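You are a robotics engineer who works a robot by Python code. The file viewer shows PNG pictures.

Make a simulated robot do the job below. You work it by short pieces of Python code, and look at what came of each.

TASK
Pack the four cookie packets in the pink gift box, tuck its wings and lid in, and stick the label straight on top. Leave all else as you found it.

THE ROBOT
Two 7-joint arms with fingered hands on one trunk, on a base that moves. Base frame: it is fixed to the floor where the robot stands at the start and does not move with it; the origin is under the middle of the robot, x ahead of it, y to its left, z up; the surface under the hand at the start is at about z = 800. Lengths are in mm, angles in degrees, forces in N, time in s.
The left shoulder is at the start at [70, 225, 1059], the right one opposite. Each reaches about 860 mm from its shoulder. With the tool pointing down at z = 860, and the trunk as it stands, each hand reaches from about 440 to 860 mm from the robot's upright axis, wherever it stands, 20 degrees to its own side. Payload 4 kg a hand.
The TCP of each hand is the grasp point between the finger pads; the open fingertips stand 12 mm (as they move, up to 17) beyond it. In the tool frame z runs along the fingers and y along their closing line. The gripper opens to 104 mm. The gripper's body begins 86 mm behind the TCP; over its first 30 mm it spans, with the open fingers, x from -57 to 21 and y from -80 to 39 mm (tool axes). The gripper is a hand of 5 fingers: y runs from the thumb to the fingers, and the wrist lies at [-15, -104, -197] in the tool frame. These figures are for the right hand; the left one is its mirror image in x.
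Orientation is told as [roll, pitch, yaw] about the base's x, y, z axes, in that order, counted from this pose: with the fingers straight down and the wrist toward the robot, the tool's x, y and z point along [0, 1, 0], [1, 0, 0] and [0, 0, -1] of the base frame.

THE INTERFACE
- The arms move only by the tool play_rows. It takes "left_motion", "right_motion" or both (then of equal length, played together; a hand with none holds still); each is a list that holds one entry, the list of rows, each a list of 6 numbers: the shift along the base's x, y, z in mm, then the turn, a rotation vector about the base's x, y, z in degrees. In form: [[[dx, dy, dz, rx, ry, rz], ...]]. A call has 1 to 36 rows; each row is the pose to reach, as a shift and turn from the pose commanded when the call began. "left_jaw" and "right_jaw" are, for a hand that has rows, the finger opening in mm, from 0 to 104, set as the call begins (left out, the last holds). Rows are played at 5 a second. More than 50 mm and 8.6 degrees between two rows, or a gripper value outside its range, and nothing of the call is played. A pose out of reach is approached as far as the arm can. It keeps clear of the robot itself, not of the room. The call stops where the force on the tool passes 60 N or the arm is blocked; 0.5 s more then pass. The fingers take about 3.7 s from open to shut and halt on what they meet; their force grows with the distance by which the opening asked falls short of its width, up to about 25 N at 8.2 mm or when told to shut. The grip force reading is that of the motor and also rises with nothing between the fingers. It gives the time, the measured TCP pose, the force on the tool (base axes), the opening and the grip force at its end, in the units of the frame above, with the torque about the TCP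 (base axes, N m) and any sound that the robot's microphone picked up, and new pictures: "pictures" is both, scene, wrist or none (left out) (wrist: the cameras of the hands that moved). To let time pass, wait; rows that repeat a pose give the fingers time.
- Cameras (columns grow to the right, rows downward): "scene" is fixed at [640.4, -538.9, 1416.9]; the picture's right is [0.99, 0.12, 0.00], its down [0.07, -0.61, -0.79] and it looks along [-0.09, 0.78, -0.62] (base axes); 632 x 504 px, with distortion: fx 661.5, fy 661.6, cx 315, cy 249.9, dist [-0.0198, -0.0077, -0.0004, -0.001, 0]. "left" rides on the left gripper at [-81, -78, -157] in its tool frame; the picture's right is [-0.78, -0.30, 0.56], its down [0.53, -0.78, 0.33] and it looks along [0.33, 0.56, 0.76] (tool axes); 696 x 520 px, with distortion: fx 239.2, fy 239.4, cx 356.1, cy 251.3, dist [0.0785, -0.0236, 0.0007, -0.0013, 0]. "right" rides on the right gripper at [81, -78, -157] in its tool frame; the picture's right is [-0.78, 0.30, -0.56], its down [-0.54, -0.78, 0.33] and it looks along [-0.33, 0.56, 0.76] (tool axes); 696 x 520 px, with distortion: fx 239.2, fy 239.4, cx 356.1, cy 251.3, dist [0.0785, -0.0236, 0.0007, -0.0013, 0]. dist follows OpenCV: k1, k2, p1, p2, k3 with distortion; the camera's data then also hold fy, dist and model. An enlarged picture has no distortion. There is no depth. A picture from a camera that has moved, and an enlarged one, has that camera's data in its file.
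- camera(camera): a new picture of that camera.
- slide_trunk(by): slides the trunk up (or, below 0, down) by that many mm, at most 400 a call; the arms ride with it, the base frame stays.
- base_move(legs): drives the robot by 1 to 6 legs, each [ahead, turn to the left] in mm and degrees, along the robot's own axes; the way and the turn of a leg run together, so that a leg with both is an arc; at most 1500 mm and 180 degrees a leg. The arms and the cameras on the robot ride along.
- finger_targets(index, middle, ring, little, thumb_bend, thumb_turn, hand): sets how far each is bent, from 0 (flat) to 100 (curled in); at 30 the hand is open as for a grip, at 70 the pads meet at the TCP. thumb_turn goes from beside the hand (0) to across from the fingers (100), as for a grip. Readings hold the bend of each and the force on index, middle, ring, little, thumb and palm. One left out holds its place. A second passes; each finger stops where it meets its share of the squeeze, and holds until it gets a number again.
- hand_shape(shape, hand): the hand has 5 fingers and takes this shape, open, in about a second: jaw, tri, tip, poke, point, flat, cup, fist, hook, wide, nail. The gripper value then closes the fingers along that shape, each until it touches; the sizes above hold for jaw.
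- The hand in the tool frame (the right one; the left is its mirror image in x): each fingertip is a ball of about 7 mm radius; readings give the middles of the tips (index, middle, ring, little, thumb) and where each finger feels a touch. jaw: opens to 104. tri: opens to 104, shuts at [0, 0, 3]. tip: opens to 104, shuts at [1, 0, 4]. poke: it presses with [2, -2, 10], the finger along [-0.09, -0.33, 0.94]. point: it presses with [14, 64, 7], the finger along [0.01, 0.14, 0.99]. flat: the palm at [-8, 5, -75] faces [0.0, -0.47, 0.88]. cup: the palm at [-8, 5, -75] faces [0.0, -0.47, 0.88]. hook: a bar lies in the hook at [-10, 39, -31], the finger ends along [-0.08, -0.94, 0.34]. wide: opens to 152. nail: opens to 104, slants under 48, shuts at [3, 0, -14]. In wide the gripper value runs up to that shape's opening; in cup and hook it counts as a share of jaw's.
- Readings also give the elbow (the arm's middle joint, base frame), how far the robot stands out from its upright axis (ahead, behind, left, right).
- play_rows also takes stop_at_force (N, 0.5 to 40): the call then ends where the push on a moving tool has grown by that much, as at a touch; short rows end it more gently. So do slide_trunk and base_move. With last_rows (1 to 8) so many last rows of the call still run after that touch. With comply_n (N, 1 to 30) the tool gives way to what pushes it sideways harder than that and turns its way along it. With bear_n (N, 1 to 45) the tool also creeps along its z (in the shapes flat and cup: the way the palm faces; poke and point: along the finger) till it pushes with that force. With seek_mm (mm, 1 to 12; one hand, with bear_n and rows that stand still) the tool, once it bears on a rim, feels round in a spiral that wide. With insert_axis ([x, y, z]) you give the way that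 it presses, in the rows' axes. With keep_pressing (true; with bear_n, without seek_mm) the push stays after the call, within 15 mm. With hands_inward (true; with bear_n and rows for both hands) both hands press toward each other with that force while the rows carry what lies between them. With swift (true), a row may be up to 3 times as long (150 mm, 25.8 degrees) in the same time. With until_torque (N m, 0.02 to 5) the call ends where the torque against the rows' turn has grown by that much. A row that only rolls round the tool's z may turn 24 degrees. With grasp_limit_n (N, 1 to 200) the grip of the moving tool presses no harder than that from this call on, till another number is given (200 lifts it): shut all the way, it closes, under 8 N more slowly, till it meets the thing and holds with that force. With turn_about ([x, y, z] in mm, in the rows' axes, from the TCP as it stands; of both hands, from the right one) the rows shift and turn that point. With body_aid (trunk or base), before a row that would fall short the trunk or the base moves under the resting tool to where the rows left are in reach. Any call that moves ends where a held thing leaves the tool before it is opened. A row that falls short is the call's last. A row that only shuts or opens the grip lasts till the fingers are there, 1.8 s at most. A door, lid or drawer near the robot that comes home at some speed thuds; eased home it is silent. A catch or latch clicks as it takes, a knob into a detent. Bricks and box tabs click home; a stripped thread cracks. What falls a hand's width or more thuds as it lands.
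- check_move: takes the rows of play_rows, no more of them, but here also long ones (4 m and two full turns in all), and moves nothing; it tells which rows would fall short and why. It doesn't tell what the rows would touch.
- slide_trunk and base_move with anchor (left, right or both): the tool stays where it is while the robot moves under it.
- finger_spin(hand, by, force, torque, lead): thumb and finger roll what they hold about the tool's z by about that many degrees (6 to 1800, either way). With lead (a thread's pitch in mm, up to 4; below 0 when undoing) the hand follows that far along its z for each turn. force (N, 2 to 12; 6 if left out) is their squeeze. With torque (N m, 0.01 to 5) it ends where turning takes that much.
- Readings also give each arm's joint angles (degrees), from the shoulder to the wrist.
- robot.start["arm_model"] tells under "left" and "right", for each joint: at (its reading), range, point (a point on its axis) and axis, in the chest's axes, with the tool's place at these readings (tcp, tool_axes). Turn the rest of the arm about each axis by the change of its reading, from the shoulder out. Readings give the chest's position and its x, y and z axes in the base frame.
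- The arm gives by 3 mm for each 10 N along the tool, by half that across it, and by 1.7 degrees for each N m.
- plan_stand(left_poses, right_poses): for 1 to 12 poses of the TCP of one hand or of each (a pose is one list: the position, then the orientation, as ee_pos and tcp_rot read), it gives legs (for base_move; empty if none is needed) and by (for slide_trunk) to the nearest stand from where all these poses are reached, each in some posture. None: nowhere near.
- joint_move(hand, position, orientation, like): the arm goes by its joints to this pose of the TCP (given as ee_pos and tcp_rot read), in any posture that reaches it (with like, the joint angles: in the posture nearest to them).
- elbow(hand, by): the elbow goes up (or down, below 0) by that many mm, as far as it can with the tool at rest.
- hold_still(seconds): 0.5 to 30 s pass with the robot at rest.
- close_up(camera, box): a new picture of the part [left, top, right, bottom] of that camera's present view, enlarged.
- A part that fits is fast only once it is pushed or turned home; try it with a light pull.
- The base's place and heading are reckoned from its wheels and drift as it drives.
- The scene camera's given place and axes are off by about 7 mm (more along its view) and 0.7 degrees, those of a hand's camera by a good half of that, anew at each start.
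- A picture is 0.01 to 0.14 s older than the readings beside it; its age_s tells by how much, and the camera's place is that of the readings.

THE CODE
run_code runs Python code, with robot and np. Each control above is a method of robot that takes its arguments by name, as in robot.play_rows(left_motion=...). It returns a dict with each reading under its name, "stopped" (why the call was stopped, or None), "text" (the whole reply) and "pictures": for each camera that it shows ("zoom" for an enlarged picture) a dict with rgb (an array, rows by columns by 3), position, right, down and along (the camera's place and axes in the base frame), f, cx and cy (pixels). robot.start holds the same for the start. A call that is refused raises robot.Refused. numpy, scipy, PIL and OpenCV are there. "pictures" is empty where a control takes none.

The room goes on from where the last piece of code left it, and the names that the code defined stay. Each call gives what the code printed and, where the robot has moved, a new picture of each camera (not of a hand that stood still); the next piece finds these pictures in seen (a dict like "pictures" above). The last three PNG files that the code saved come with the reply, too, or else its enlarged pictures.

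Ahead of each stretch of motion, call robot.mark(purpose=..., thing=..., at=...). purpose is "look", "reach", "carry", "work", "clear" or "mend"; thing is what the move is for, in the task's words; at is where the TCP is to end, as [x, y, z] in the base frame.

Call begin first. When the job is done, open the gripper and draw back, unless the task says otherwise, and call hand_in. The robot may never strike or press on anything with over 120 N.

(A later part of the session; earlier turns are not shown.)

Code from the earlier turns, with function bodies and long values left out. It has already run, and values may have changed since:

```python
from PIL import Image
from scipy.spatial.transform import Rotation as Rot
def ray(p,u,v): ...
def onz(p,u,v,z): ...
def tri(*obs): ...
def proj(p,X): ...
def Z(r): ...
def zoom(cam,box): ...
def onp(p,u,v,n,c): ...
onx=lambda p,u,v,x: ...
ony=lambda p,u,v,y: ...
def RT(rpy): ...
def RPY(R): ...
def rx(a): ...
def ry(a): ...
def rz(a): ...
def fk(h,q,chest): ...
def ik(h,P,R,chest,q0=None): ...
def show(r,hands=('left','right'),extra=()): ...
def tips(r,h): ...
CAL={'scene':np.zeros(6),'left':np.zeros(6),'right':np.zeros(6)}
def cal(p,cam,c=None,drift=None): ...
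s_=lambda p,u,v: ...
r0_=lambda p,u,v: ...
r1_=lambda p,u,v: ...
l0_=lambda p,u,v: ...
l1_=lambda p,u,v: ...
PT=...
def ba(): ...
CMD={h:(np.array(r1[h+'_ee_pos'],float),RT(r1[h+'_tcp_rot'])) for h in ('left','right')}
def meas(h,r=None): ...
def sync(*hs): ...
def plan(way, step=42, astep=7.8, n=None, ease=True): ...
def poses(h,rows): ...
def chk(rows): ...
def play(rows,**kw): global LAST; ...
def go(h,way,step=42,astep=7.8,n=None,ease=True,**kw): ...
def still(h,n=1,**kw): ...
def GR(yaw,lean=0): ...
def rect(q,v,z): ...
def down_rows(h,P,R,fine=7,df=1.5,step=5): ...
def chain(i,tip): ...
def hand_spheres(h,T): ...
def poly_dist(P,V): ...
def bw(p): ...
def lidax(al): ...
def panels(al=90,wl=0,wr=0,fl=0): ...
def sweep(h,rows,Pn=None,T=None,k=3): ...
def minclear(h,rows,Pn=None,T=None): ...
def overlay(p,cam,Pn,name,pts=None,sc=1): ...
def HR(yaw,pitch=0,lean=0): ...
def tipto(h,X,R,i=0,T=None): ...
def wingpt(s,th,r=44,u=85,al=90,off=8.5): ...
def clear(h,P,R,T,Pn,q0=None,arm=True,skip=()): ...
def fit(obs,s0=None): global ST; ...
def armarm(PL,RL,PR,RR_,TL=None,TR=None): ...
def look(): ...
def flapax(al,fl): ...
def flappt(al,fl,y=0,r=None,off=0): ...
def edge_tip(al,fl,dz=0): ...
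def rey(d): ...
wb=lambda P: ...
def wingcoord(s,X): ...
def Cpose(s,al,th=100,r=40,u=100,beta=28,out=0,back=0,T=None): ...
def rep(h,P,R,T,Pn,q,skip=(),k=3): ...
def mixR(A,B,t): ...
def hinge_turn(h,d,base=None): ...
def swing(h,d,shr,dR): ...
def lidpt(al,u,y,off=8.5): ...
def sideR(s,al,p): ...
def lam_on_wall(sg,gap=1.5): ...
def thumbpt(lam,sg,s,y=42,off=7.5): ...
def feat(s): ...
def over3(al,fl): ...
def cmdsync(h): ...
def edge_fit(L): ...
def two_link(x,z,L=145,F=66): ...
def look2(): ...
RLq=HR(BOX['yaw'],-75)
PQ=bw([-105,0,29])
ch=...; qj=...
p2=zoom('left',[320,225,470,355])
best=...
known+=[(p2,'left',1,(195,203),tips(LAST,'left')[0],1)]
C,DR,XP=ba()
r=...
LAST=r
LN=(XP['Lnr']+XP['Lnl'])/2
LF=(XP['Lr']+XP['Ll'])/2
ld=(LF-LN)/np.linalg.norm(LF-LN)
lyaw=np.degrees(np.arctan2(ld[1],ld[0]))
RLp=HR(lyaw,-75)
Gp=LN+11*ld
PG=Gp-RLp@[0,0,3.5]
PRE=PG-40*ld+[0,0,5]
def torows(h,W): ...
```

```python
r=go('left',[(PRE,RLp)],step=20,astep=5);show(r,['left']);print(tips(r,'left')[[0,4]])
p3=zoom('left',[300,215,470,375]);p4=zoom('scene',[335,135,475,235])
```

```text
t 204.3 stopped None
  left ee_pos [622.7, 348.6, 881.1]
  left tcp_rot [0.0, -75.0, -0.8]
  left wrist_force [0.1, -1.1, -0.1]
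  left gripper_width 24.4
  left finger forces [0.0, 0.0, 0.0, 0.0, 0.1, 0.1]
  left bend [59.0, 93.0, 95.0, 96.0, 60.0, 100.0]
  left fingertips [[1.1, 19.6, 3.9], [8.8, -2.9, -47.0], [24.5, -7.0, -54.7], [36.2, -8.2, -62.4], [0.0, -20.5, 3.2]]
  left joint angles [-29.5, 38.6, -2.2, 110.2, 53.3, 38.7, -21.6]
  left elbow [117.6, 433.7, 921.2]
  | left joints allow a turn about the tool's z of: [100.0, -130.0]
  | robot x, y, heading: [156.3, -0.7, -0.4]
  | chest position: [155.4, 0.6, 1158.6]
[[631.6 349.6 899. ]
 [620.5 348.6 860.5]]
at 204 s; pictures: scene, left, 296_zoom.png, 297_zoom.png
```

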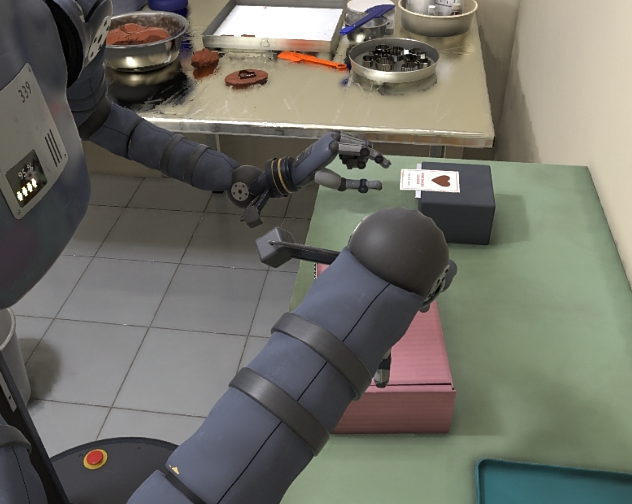

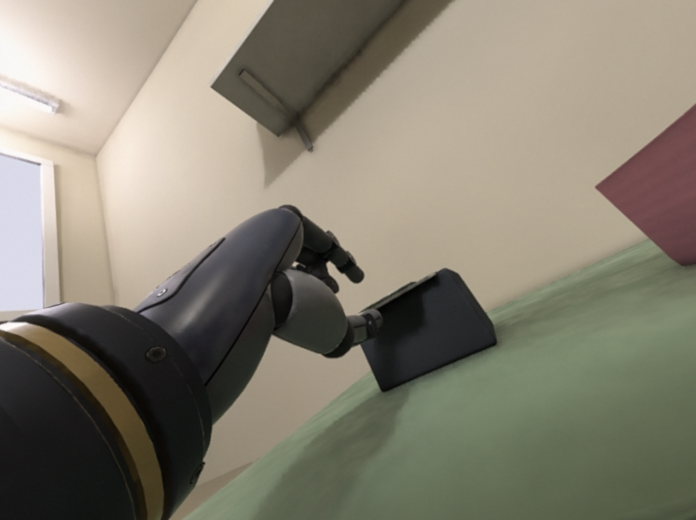

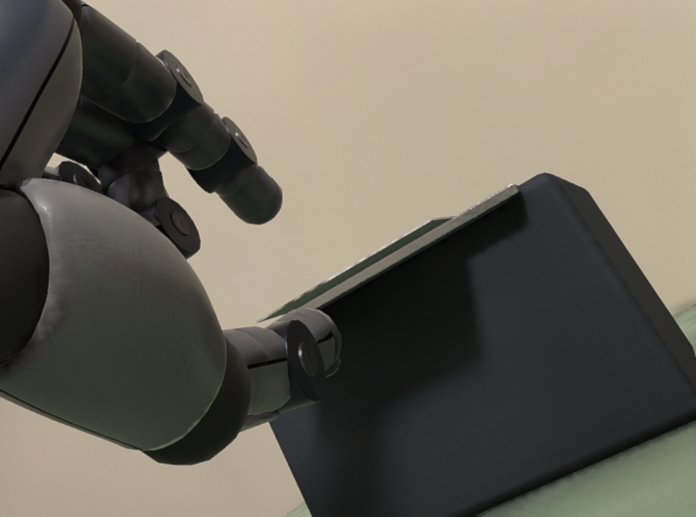

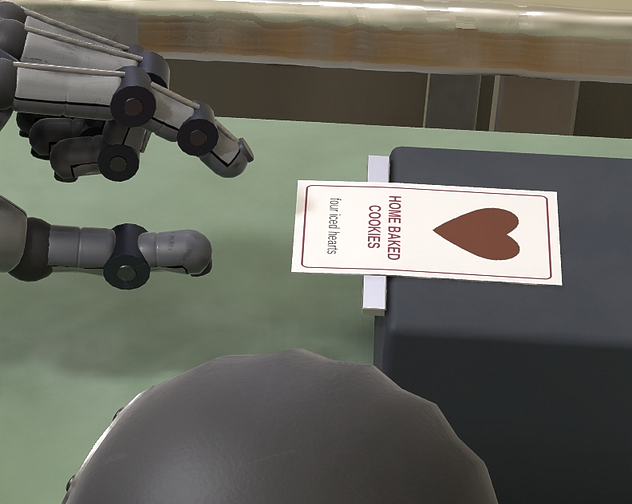

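```python
q=cal(p3,'left');a1,a2=onx(q,434,219,656),onx(q,258,321,657);print(a1,a2,proj(q,tips(LAST,'left')[[0,4]]))
print(proj(cal(p4,'scene'),tips(LAST,'left')[[0,4]]),proj(cal(p4,'scene'),[XP['Lnr'],XP['Lnl']]))
zl=(a1[2]+a2[2])/2
if abs(zl-874.5)<2:
    Gp=LN+11.5*ld;Gp[2]=(zl+874.6)/2;PG=Gp-RLp@[0,0.8,3.5]
    r=go('left',[(PG-20*ld+[0,0,1],RLp),(PG,RLp)],step=12,left_jaw=18);show(r,['left']);print(PG,tips(r,'left')[[0,4]])
    p3=zoom('left',[300,215,470,375]);p4=zoom('scene',[365,145,475,225])
```

```text
[656.  314.5 873.2] [657.  374.5 873.6] [[246.7 198.1]
 [299.8 337.6]]
[[226.2 154.6]
 [188.9 249.9]] [[291.4 271.5]
 [297.9 178.7]]
t 205.8 stopped None
  left ee_pos [663.8, 347.1, 874.8]
  left tcp_rot [0.1, -74.9, -0.9]
  left wrist_force [0.3, 0.4, 0.6]
  left gripper_width 19.7
  left finger forces [0.1, 0.0, 0.0, 0.0, 0.1, 0.1]
  left bend [62.0, 93.0, 95.0, 96.0, 62.0, 100.0]
  left fingertips [[-0.4, 16.2, 3.8], [8.9, -4.1, -47.3], [24.5, -7.0, -54.7], [36.9, -8.3, -62.3], [0.3, -15.5, 2.1]]
  left joint angles [-20.6, 37.2, -5.3, 104.6, 52.9, 35.7, -21.2]
  left elbow [151.5, 425.1, 901.5]
  | left joints allow a turn about the tool's z of: [110.0, -110.0]
  | robot x, y, heading: [156.4, -0.7, -0.4]
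  | chest position: [155.3, 0.5, 1158.6]
[664.4 346.4 874.1] [[671.7 346.6 889.5]
 [661.8 347.4 859.3]]
at 206 s; pictures: scene, left, 300_zoom.png, 301_zoom.png
```

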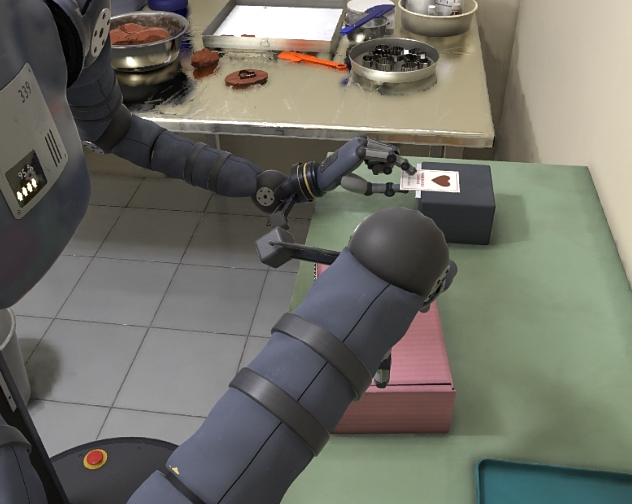

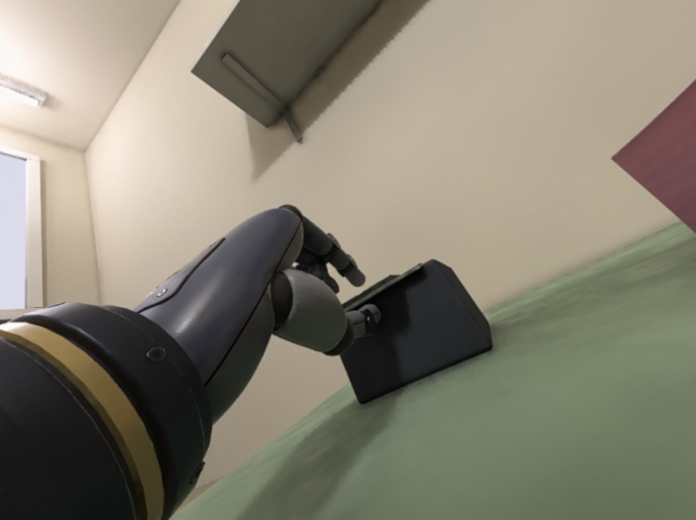

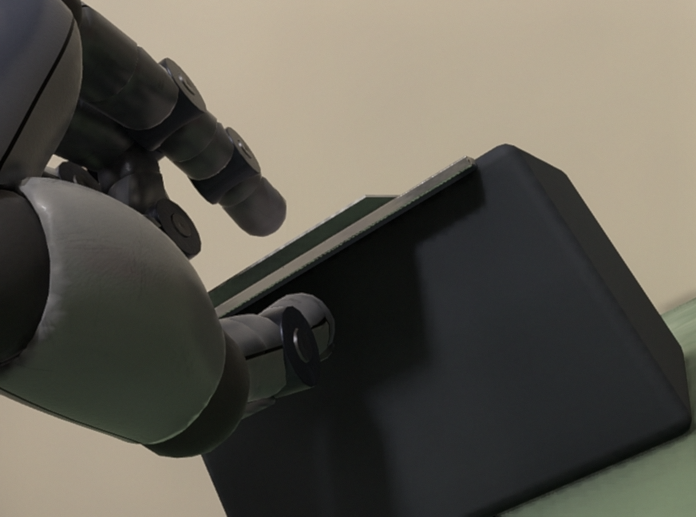

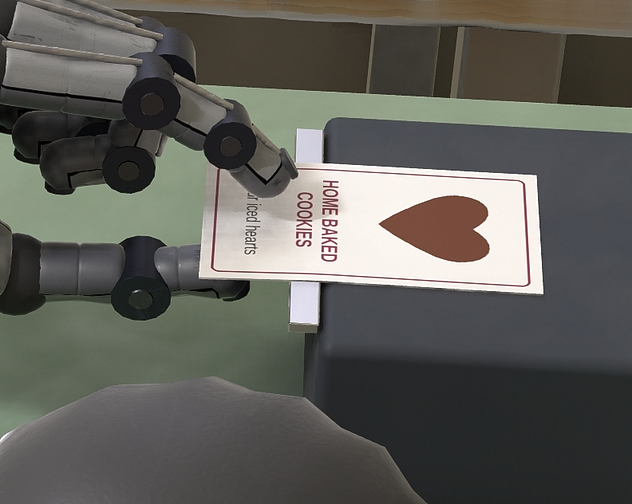

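```python
r=play({'left':np.array([[1,0,-0.6,0,0,0]]*4)},left_jaw=0,grasp_limit_n=10);show(r,['left'],['moment']);print(tips(r,'left')[[0,4]])
p3=zoom('left',[300,215,470,375]);p4=zoom('scene',[365,145,475,225]);p5=zoom('right',[340,75,440,170])
```

```text
t 207.0 stopped None
  left ee_pos [665.2, 346.7, 875.0]
  left tcp_rot [0.1, -74.9, -0.9]
  left wrist_force [0.2, 0.1, 0.2]
  left gripper_width 1.6
  left finger forces [0.4, 0.0, 0.0, 0.1, 0.1, 0.0]
  left bend [68.0, 93.0, 95.0, 96.0, 71.0, 100.0]
  left fingertips [[-1.3, 7.6, 4.1], [8.9, -4.1, -47.3], [24.5, -7.0, -54.7], [36.9, -8.3, -62.3], [-0.1, -7.9, 2.5]]
  left joint angles [-20.4, 37.2, -5.4, 104.4, 52.8, 35.6, -21.2]
  left elbow [152.7, 423.9, 903.0]
  left moment [-0.03, 0.0, -0.02]
  | left_touch: [[-0.4, 1.5, 5.9], -, -, -, -]
  | left joints allow a turn about the tool's z of: [110.0, -110.0]
  | robot x, y, heading: [156.4, -0.7, -0.4]
  | chest position: [155.3, 0.5, 1158.6]
[[671.1 345.3 881.3]
 [665.6 346.6 866.7]]
at 207 s; pictures: scene, left, 304_zoom.png, 305_zoom.png, 306_zoom.png
```

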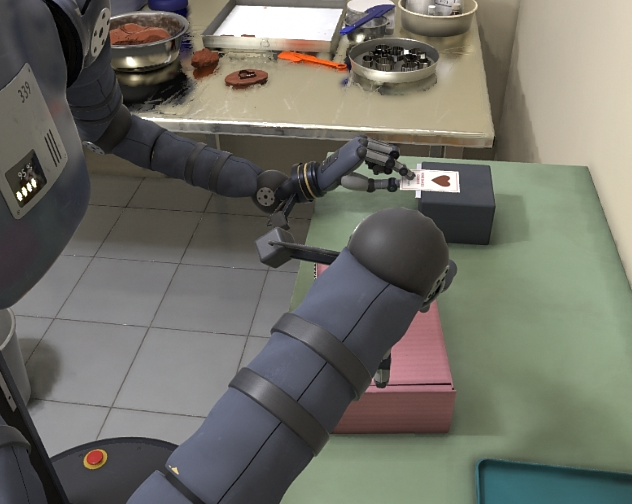

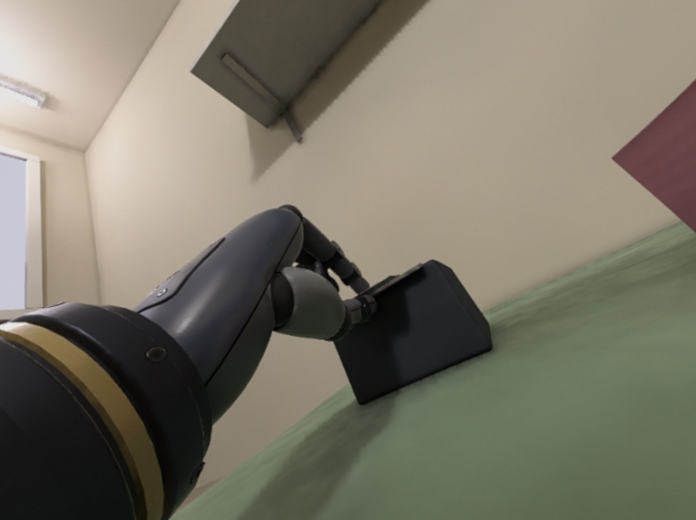

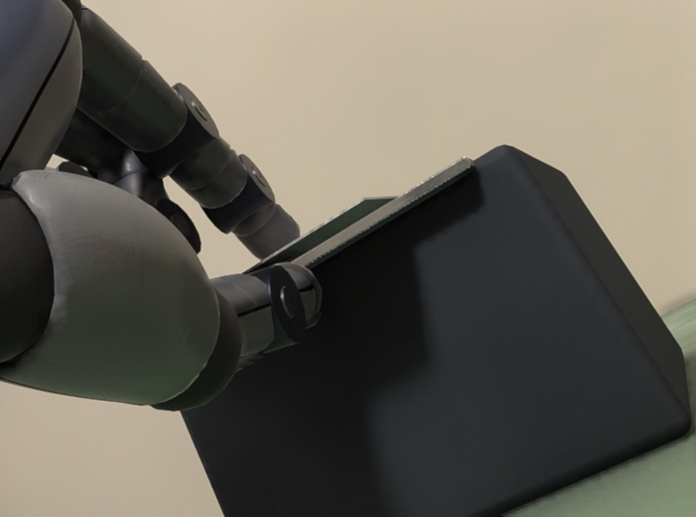

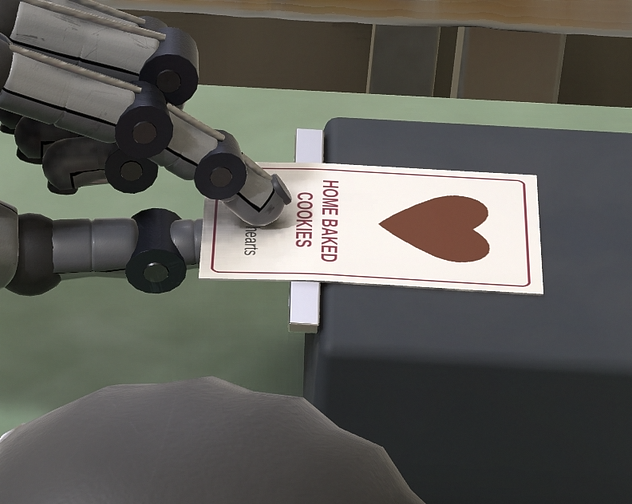

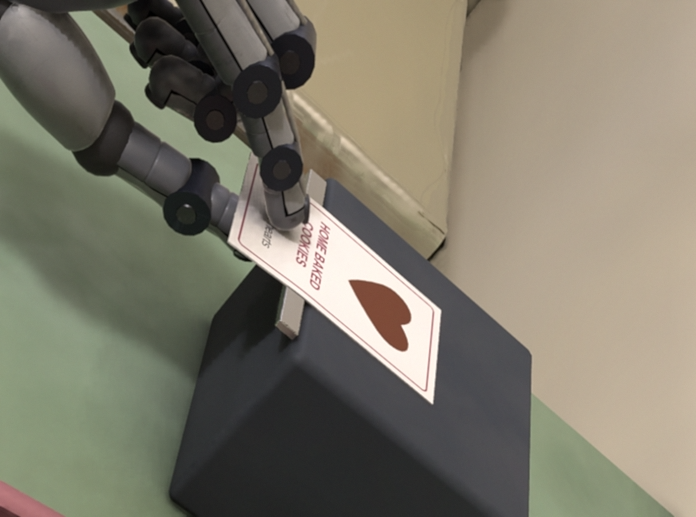

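```python
r=robot.hold_still(seconds=0.8);LAST=r;show(r,['left'],['moment']);print(tips(r,'left')[[0,4]])
p4=zoom('scene',[365,145,475,225]);p5=zoom('right',[340,75,440,170])
```

```text
t 207.8 stopped None
  left ee_pos [665.6, 348.1, 875.5]
  left tcp_rot [0.1, -74.9, -0.8]
  left wrist_force [1.3, 2.1, 2.0]
  left gripper_width 1.3
  left finger forces [9.3, 0.1, 0.0, 0.0, 6.0, 0.0]
  left bend [70.0, 97.0, 98.0, 100.0, 71.0, 100.0]
  left fingertips [[-2.9, 6.4, 4.1], [9.2, -4.1, -53.2], [24.6, -7.2, -59.8], [36.3, -6.7, -66.1], [-1.1, -6.4, 2.4]]
  left joint angles [-20.2, 37.2, -5.4, 104.4, 52.8, 35.7, -21.2]
  left elbow [152.7, 423.9, 903.0]
  left moment [-0.02, -0.05, 0.01]
  | left_touch: [[-3.6, 2.3, 4.7], -, -, -, [-1.3, -0.5, -0.2]]
  | robot x, y, heading: [156.4, -0.7, -0.4]
  | chest position: [155.4, 0.7, 1158.6]
[[671.2 345.1 880.6]
 [666.2 347.  868.7]]
at 208 s; pictures: scene, 309_zoom.png, 310_zoom.png
```

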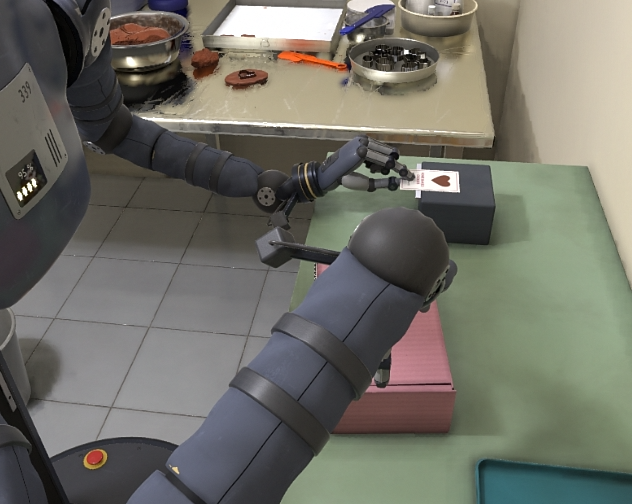

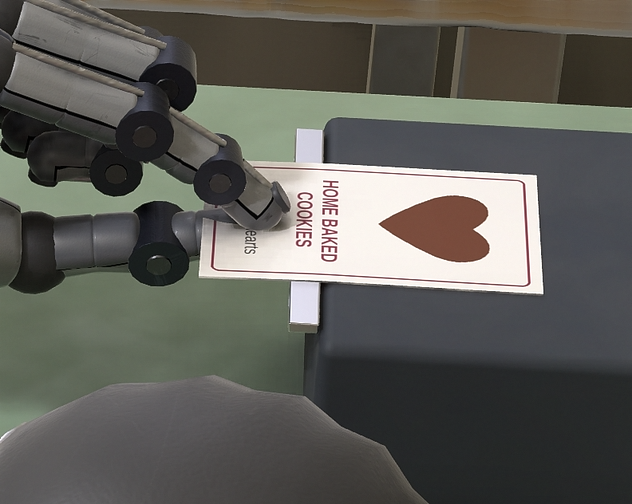

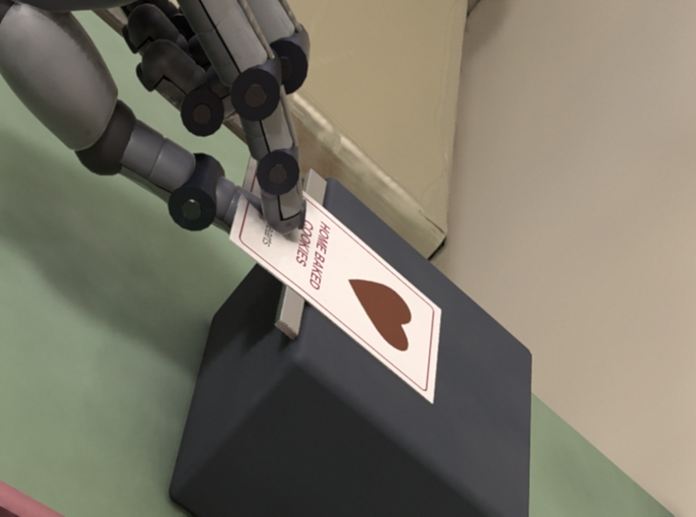

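```python
robot.mark(purpose='work',thing='label (draw it off the dispenser)',at=[640,347,888])
pts=[(-1.5,0.8),(-3.5,1.8),(-6,3),(-9.5,4.8),(-14,7),(-19,10),(-24,13)]
r=play({'left':np.array([np.r_[dx*ld+[0,0,dz],0,0,0] for dx,dz in pts])},stop_at_force=9);show(r,['left'],['moment']);print(tips(r,'left')[[0,4]])
p3=zoom('left',[300,215,470,375]);p4=zoom('scene',[360,140,500,250]);p5=zoom('right',[320,65,440,180])
```

```text
t 209.2 stopped stopped in row 5 (left hand): the force on the tool changed by as much as was asked; the commanded pose now lies on the row's line, as far along as the tool got
  left ee_pos [662.9, 347.5, 875.1]
  left tcp_rot [0.1, -74.9, -0.8]
  left wrist_force [1.1, 0.6, 1.9]
  left gripper_width 1.3
  left finger forces [9.5, 0.0, 0.0, 0.0, 7.6, 0.1]
  left bend [70.0, 100.0, 100.0, 100.0, 71.0, 100.0]
  left fingertips [[-3.2, 5.0, 3.9], [9.3, -1.8, -59.1], [24.6, -3.9, -65.6], [37.1, -5.8, -70.5], [-1.6, -5.4, 1.3]]
  left joint angles [-21.0, 37.2, -4.9, 105.0, 52.8, 35.6, -21.1]
  left elbow [150.3, 423.3, 903.9]
  left moment [-0.03, -0.03, 0.01]
  | left_touch: [[-3.2, 1.9, 4.3], -, -, -, [-1.3, 1.1, 0.7]]
  | left joints allow a turn about the tool's z of: [110.0, -110.0]
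  | robot x, y, heading: [156.2, -0.7, -0.3]
  | chest position: [155.3, 0.4, 1158.6]
  | stopped in row 5 (left hand): the force on the tool changed by as much as was asked; the commanded pose now lies on the row's line, as far along as the tool got
[[667.9 344.2 878.9]
 [662.7 345.9 869.5]]
at 209 s; pictures: scene, left, 313_zoom.png, 314_zoom.png, 315_zoom.png
```

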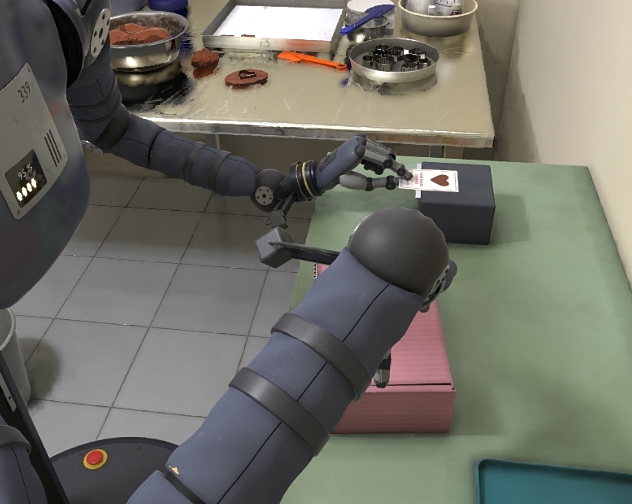

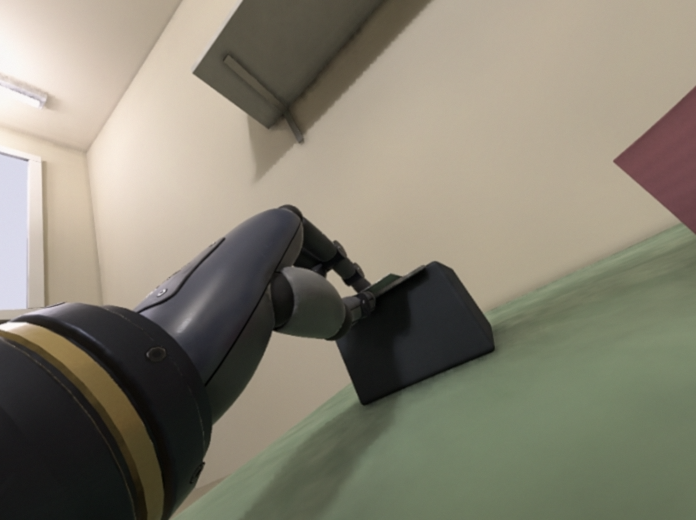

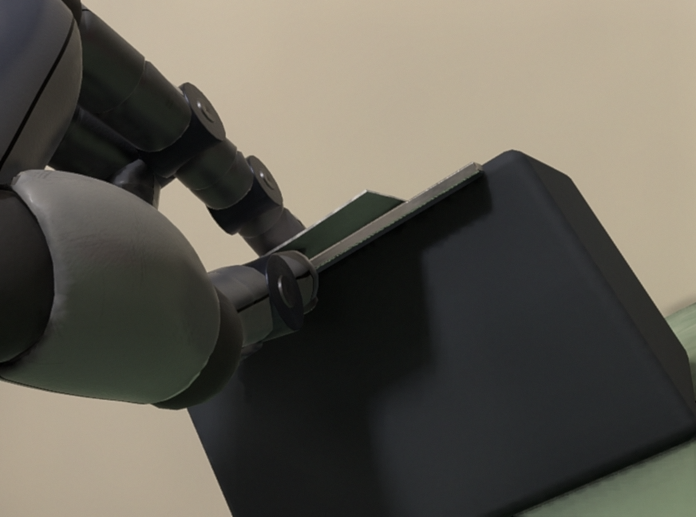

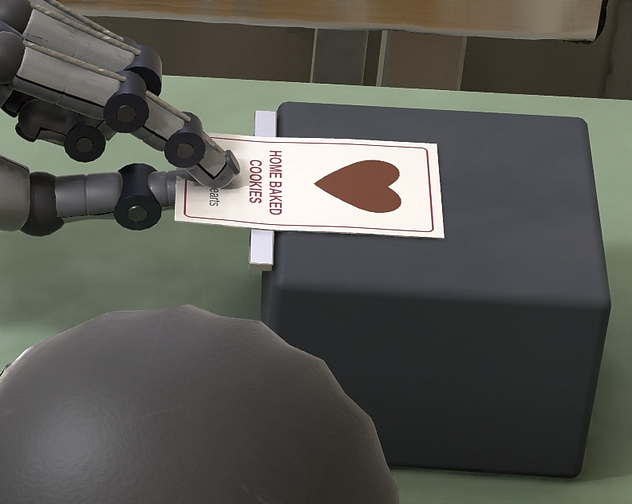

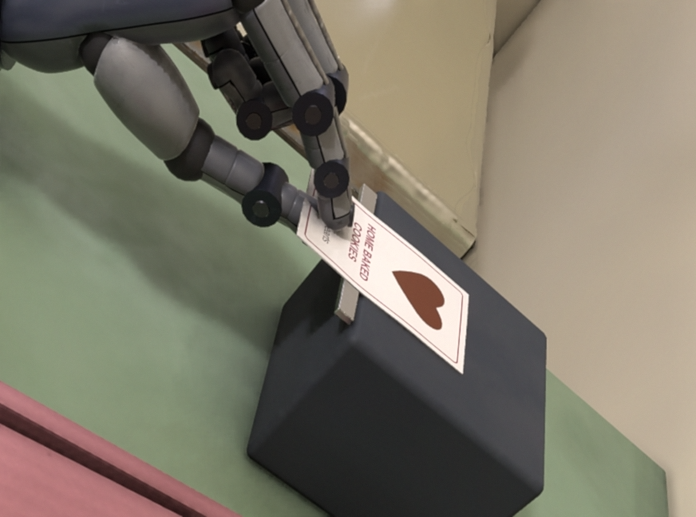

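```python
import inspect
pl=robot.camera(camera='left')['pictures']['left']
pr=robot.camera(camera='right')['pictures']['right']
ps=robot.camera(camera='scene')['pictures']['scene']
print(proj(cal(pl,'left'),[LN,LF]),proj(cal(pr,'right'),[LN,LF]),proj(cal(ps,'scene'),[LN,LF]))
def zbox(p,cam,X,w,ar=0.75):
    u,v=proj(cal(p,cam),[X])[0];H,W=p['rgb'].shape[:2]
    u=min(max(u,w/2),W-w/2);v=min(max(v,w*ar/2),H-w*ar/2)
    return [int(u-w/2),int(v-w*ar/2),int(u+w/2),int(v+w*ar/2)]
M=(LN+LF)/2
zl=zoom('left',zbox(pl,'left',M,240));zr=zoom('right',zbox(pr,'right',M,130));zs=zoom('scene',zbox(ps,'scene',M,130))
for n,z in (('zl',zl),('zr',zr),('zs',zs)): Image.fromarray(z['rgb']).save(n+'.png')
```

```text
[[358.8 296. ]
 [395.1 291.2]] [[370.8 112.8]
 [405.4 142.1]] [[400.4 178.7]
 [458.7 181.5]]
at 209 s; pictures: zl.png, zr.png, zs.png
```

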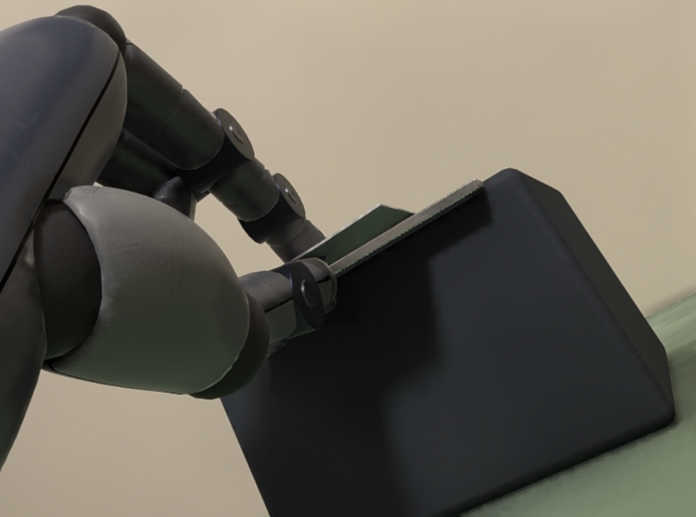

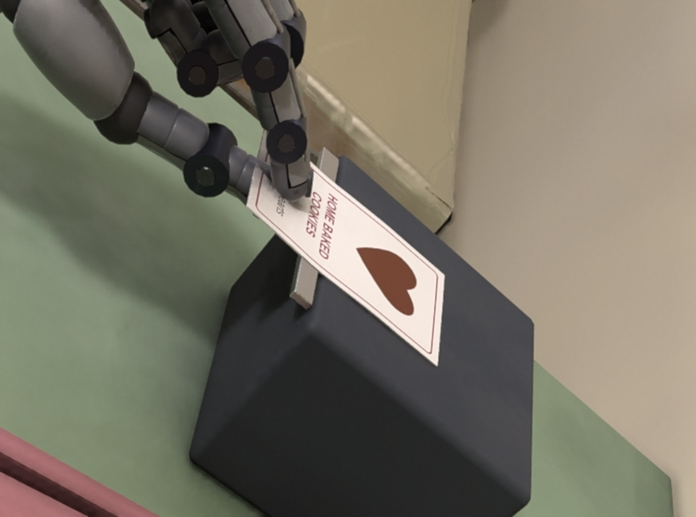

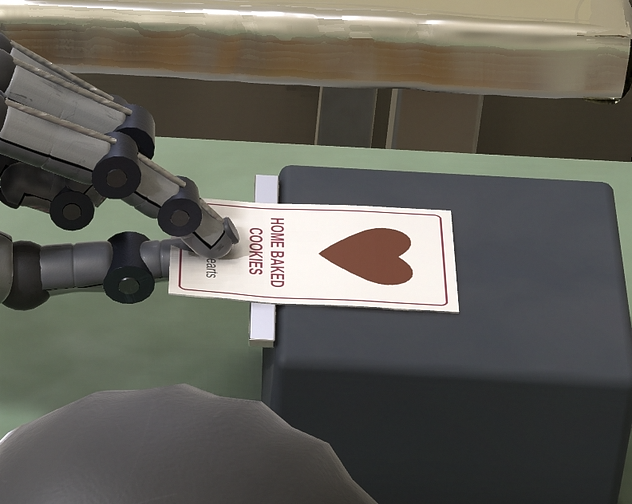

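```python
cs,cr,cl=cal(zs,'scene'),cal(zr,'right'),cal(zl,'left')
print('NR',tri((cs,169,294),(cr,247,207),(cl,381,205)))
print('NR',tri((cs,169,294),(cr,247,207)))
print('FR',tri((cs,459,312),(cr,437,365)))
print('FL',tri((cs,452,210),(cr,444,272)))
print('bar',tri((cs,249,340),(cr,290,292)))
print(LN,LF)
show(LAST,('left',))
print(tips(LAST,'left'))
```

```text
NR (array([654.3, 315.9, 877.2]), [0.4, 1.6, 1.3])
NR (array([654. , 314.8, 878.4]), [1.0, 1.0])
FR (array([743.8, 316.6, 876.6]), [1.2, 1.2])
FL (array([744.3, 378. , 876.8]), [1.7, 1.7])
bar (array([679.5, 299.9, 872.5]), [0.7, 0.7])
[656.5 346.6 874.5] [746.  344.8 875.9]
t 209.2 stopped stopped in row 5 (left hand): the force on the tool changed by as much as was asked; the commanded pose now lies on the row's line, as far along as the tool got
  left ee_pos [662.9, 347.5, 875.1]
  left tcp_rot [0.1, -74.9, -0.8]
  left wrist_force [1.1, 0.6, 1.9]
  left gripper_width 1.3
  left finger forces [9.5, 0.0, 0.0, 0.0, 7.6, 0.1]
  left bend [70.0, 100.0, 100.0, 100.0, 71.0, 100.0]
  left fingertips [[-3.2, 5.0, 3.9], [9.3, -1.8, -59.1], [24.6, -3.9, -65.6], [37.1, -5.8, -70.5], [-1.6, -5.4, 1.3]]
  left joint angles [-21.0, 37.2, -4.9, 105.0, 52.8, 35.6, -21.1]
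  left elbow [150.3, 423.3, 903.9]
  | left_touch: [[-3.2, 1.9, 4.3], -, -, -, [-1.3, 1.1, 0.7]]
  | left joints allow a turn about the tool's z of: [110.0, -110.0]
  | robot x, y, heading: [156.2, -0.7, -0.3]
  | chest position: [155.3, 0.4, 1158.6]
  | stopped in row 5 (left hand): the force on the tool changed by as much as was asked; the commanded pose now lies on the row's line, as far along as the tool got
[[667.9 344.2 878.9]
 [605.5 357.5 888.8]
 [598.9 372.9 888.4]
 [593.8 385.4 887.9]
 [662.7 345.9 869.5]]
at 209 s; pictures: none, as the robot has not moved
```

```python
P,R=CMD['left']
robot.mark(purpose='work',thing='label (peel it off the dispenser)',at=(P+[9,0,28]).round(1).tolist())
rows={'left':np.array([[9*k/5,0,28*k/5,0,0,0] for k in range(1,6)])}
r=play(rows,stop_at_force=6)
show(r,('left',))
zs0=zs
zl=zoom('left',zbox(pl,'left',M,240));zr=zoom('right',zbox(pr,'right',M,130));zs=zoom('scene',zbox(ps,'scene',M,130))
for n,z in (('zl',zl),('zr',zr),('zs',zs)): Image.fromarray(z['rgb']).save(n+'.png')
```

```text
t 210.8 stopped None
  left ee_pos [670.1, 346.9, 904.1]
  left tcp_rot [0.4, -74.8, -1.1]
  left wrist_force [-0.7, 0.4, 0.6]
  left gripper_width 1.5
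  left finger forces [7.8, 0.0, 0.0, 0.0, 8.3, 0.0]
  left bend [71.0, 100.0, 100.0, 100.0, 71.0, 100.0]
  left fingertips [[-2.7, 4.6, 2.8], [9.3, -1.8, -59.1], [24.6, -3.9, -65.6], [36.2, -5.3, -70.8], [-1.6, -5.4, 1.3]]
  left joint angles [-20.5, 36.5, -1.6, 109.0, 55.4, 29.9, -23.8]
  left elbow [153.6, 423.7, 900.4]
  | left_touch: [[-1.4, 0.6, 3.1], -, -, -, [-2.5, -0.1, 3.6]]
  | left joints allow a turn about the tool's z of: [240.0, -90.0]
  | robot x, y, heading: [156.4, -0.7, -0.4]
  | chest position: [155.3, 0.4, 1158.6]
at 211 s; pictures: scene, left, zl.png, zr.png, zs.png
```

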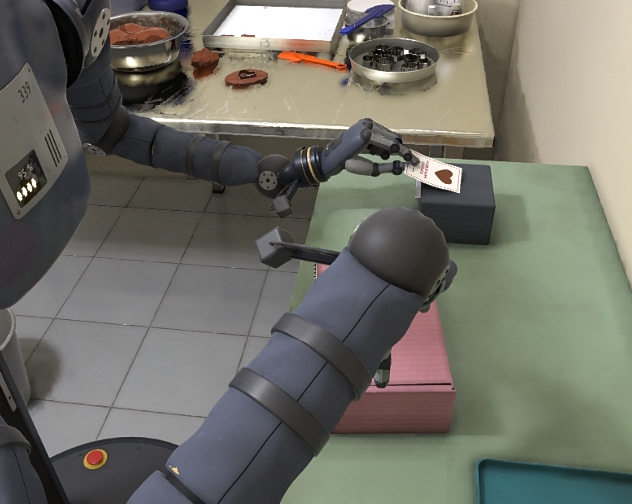

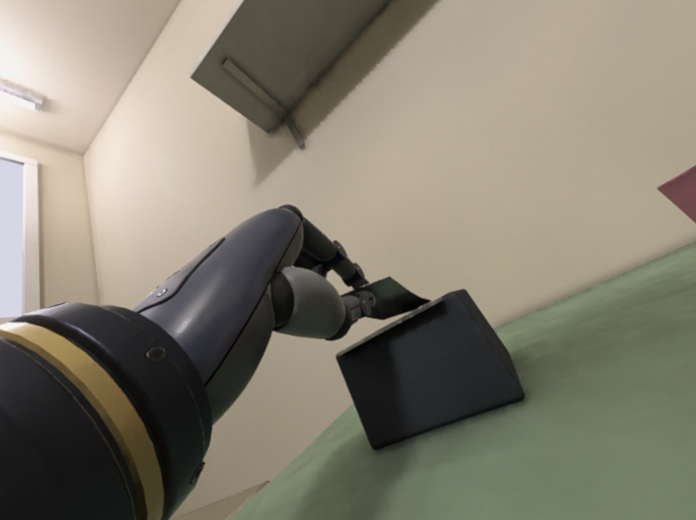

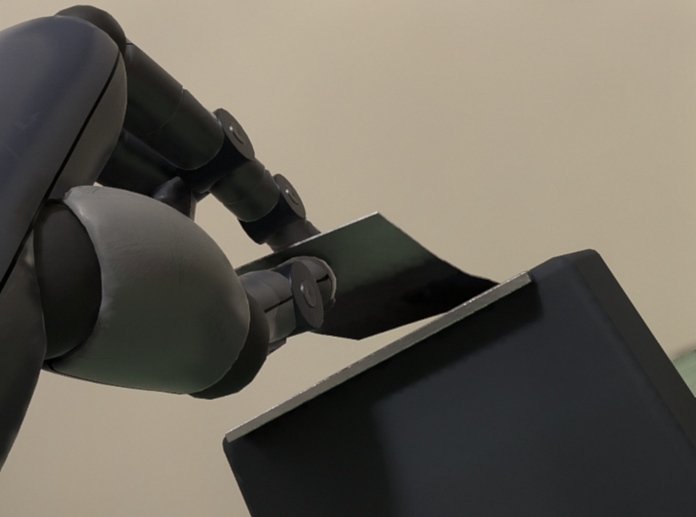

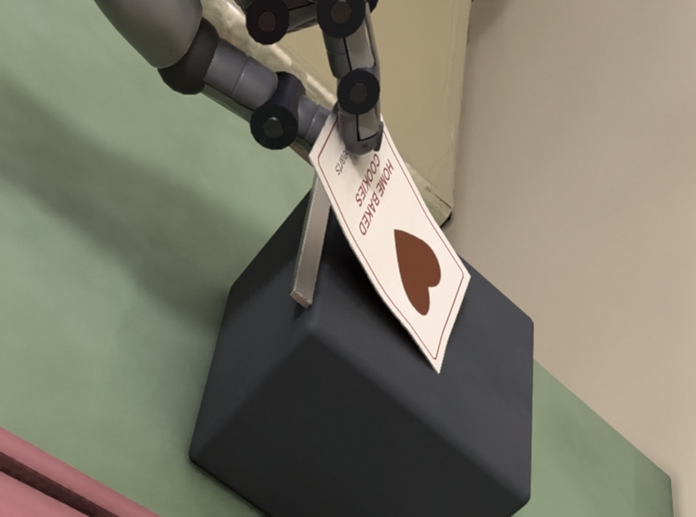

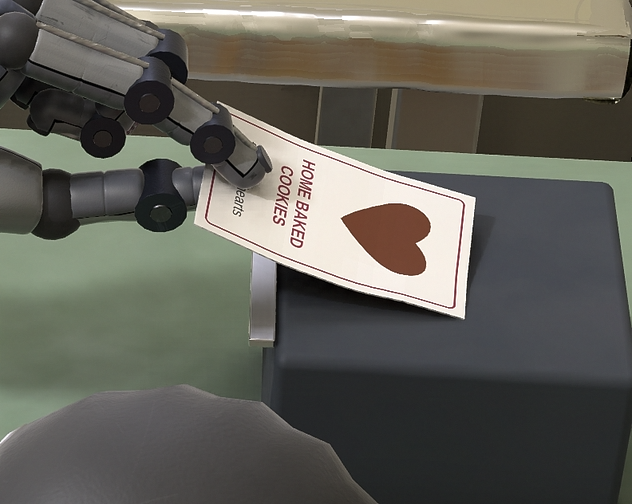

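```python
P,R=CMD['left']
P1=np.array([650,325,952.])
robot.mark(purpose='carry',thing='label',at=PQ.round(1).tolist())
rows=plan({'left':[(P+[-3,0,25],R),(P1,HR(0,-75))]},step=18)
print(rows)
r=play(rows)
show(r,('left',))
M=np.array(r['left_ee_pos'])+[32,0,-14]
pl=robot.camera(camera='left')['pictures']['left']
zl=zoom('left',zbox(pl,'left',M,200));zr=zoom('right',zbox(pr,'right',M,130));zs=zoom('scene',zbox(ps,'scene',M,130))
for n,z in (('zl',zl),('zr',zr),('zs',zs)): Image.fromarray(z['rgb']).save(n+'.png')
```

```text
{'left': array([[ -0.5,   0. ,  10.4,   0. ,   0. ,   0. ],
       [ -3.3,  -0.1,  26.2,  -0. ,  -0. ,   0. ],
       [ -9.8,  -6.7,  38.7,  -0. ,  -0. ,   0.2],
       [-17.7, -16.9,  46.1,  -0. ,  -0.1,   0.5],
       [-21.9, -22.5,  48.9,  -0. ,  -0.1,   0.7]])}
t 212.2 stopped None
  left ee_pos [647.6, 325.4, 951.9]
  left tcp_rot [0.4, -75.3, -0.7]
  left wrist_force [0.5, -0.4, -0.1]
  left gripper_width 1.5
  left finger forces [7.8, 0.1, 0.1, 0.1, 8.2, 0.0]
  left bend [71.0, 100.0, 100.0, 100.0, 71.0, 100.0]
  left fingertips [[-2.7, 4.6, 2.8], [9.3, -1.8, -59.1], [24.6, -3.9, -65.6], [36.2, -5.3, -70.8], [-1.6, -5.4, 1.3]]
  left joint angles [-24.8, 29.5, 5.6, 121.5, 59.0, 19.7, -32.5]
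  left elbow [127.8, 387.5, 889.1]
  | left_touch: [[-2.6, 1.4, 3.0], -, -, -, [-2.8, -0.4, 3.1]]
  | left joints allow a turn about the tool's z of: [90.0, -30.0]
  | robot x, y, heading: [156.4, -0.7, -0.4]
  | chest position: [155.3, 0.5, 1158.6]
at 212 s; pictures: scene, left, zl.png, zr.png, zs.png
```

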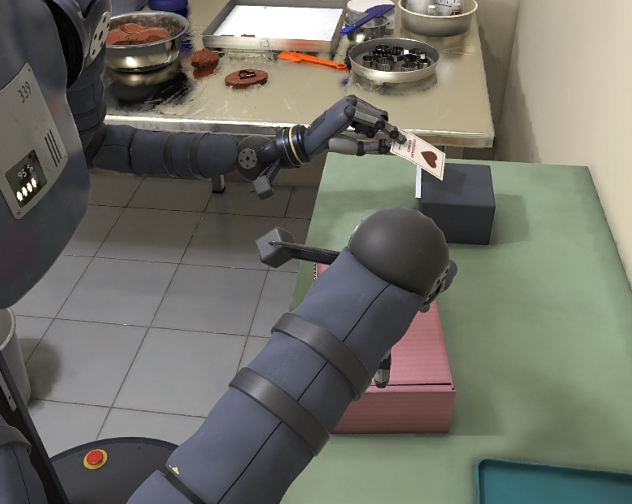

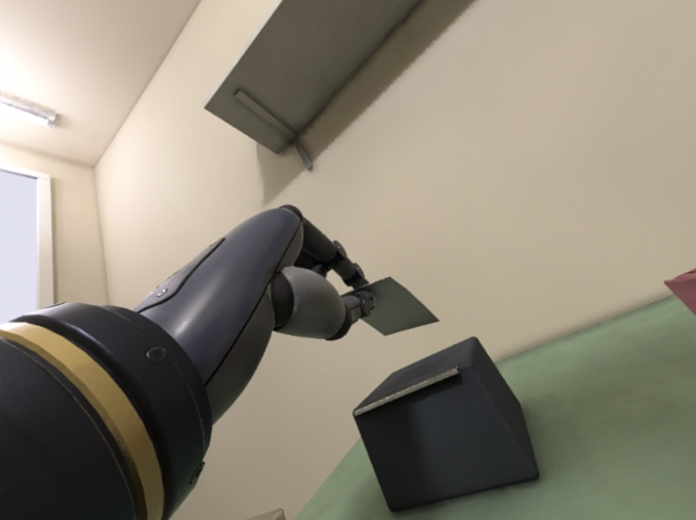

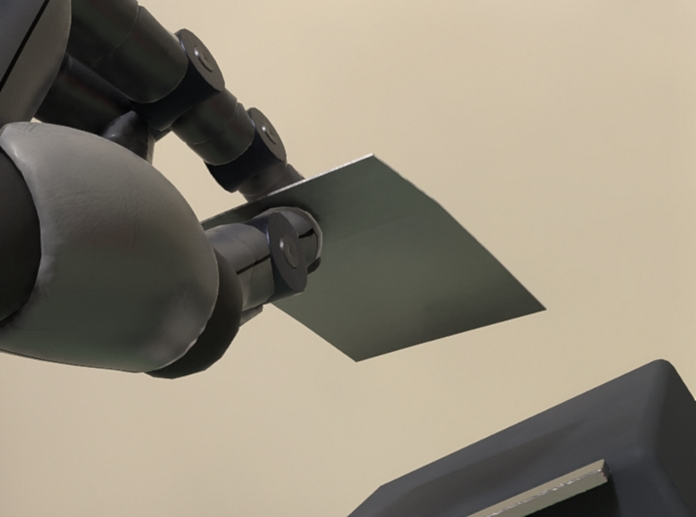

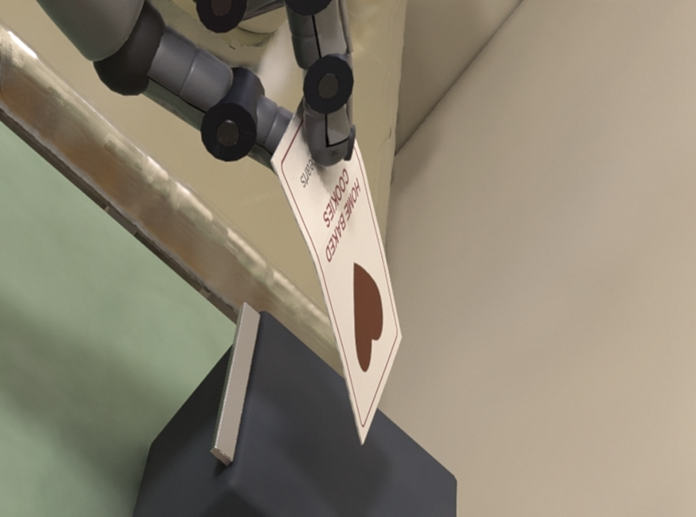

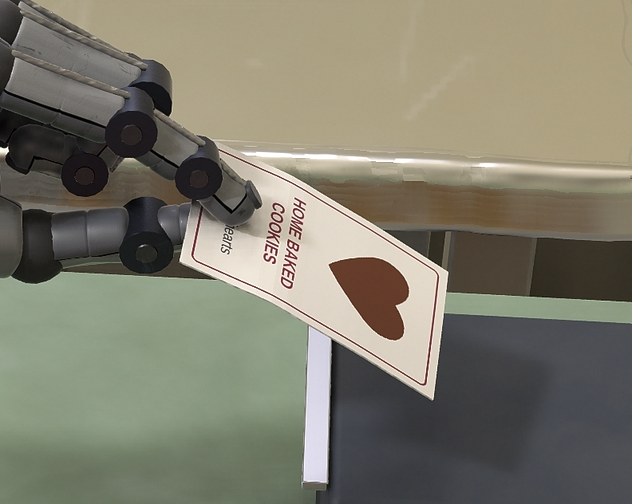

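```python
cs,cr,cl=cal(zs,'scene'),cal(zr,'right'),cal(zl,'left')
obs={'NR':((cs,179.5,262),(cr,272,161),(cl,373,154)),
     'FR':((cs,433.5,400),(cr,362.5,445),(cl,546,309)),
     'FL':((cs,448,271),(cr,402.5,335),(cl,356,361))}
C={}
for k,o in obs.items():
    X,e=tri(*o);C[k]=X;print(k,X,e,'| s+l',tri(o[0],o[2]),'| r+l',tri(o[1],o[2]))
Pm,Rm=meas('left')
CT={k:Rm.T@(X-Pm) for k,X in C.items()}
print(CT)
w=C['FL']-C['FR'];print('width',np.linalg.norm(w),w/np.linalg.norm(w),'roll',np.degrees(np.arcsin(w[2]/np.linalg.norm(w))),'yaw',np.degrees(np.arctan2(-w[0],w[1])))
l=C['FR']-C['NR'];print('len',np.linalg.norm(l),l/np.linalg.norm(l),'angle',np.degrees(np.arccos(l@w/np.linalg.norm(l)/np.linalg.norm(w))))
print('kink',tri((cl,440,205),(cr,318,268)))
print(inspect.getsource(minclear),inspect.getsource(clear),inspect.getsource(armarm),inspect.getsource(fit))
```

```text
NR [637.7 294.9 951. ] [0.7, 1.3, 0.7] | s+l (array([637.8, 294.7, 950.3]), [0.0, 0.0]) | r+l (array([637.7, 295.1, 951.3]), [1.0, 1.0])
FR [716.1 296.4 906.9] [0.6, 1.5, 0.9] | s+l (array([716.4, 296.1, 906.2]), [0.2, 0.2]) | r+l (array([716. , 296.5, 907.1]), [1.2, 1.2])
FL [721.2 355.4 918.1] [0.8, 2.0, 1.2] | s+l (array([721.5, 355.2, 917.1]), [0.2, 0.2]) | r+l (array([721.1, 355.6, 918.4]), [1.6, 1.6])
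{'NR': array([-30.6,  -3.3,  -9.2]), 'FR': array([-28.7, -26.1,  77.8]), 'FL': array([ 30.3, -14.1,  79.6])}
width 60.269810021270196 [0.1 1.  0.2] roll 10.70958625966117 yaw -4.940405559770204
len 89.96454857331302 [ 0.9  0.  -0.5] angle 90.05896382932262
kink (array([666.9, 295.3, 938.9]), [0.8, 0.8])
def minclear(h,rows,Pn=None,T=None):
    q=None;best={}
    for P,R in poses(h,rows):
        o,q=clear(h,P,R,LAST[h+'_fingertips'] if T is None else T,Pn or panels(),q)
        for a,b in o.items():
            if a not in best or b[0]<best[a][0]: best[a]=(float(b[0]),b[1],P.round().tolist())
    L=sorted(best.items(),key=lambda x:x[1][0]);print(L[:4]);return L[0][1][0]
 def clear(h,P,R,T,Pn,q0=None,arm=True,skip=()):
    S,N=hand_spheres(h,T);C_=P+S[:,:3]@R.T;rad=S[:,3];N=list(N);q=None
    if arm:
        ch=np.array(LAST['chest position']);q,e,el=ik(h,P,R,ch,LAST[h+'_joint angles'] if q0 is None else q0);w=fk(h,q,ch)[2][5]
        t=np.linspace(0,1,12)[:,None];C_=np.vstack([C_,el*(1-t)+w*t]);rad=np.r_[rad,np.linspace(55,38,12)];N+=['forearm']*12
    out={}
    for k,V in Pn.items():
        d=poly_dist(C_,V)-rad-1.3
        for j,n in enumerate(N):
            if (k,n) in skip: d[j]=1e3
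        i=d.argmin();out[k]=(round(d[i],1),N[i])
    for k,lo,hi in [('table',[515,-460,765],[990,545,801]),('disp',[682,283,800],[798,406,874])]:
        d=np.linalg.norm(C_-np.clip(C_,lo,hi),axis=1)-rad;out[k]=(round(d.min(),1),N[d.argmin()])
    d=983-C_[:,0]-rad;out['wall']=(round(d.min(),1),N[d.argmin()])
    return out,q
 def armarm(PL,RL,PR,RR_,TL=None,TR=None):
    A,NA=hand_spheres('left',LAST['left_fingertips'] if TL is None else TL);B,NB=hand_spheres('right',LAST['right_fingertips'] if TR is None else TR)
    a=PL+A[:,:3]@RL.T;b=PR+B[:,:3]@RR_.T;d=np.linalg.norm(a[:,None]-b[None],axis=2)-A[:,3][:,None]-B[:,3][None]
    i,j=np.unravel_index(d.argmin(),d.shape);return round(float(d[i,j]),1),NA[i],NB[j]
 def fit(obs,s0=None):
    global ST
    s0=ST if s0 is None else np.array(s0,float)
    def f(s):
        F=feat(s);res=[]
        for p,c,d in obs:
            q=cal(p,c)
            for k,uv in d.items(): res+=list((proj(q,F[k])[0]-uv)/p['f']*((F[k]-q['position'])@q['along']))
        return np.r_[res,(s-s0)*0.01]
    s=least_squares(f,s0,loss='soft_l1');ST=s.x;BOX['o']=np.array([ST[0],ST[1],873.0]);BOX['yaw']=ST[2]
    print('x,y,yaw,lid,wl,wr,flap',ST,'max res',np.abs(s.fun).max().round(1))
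at 212 s; pictures: none, as the robot has not moved
```

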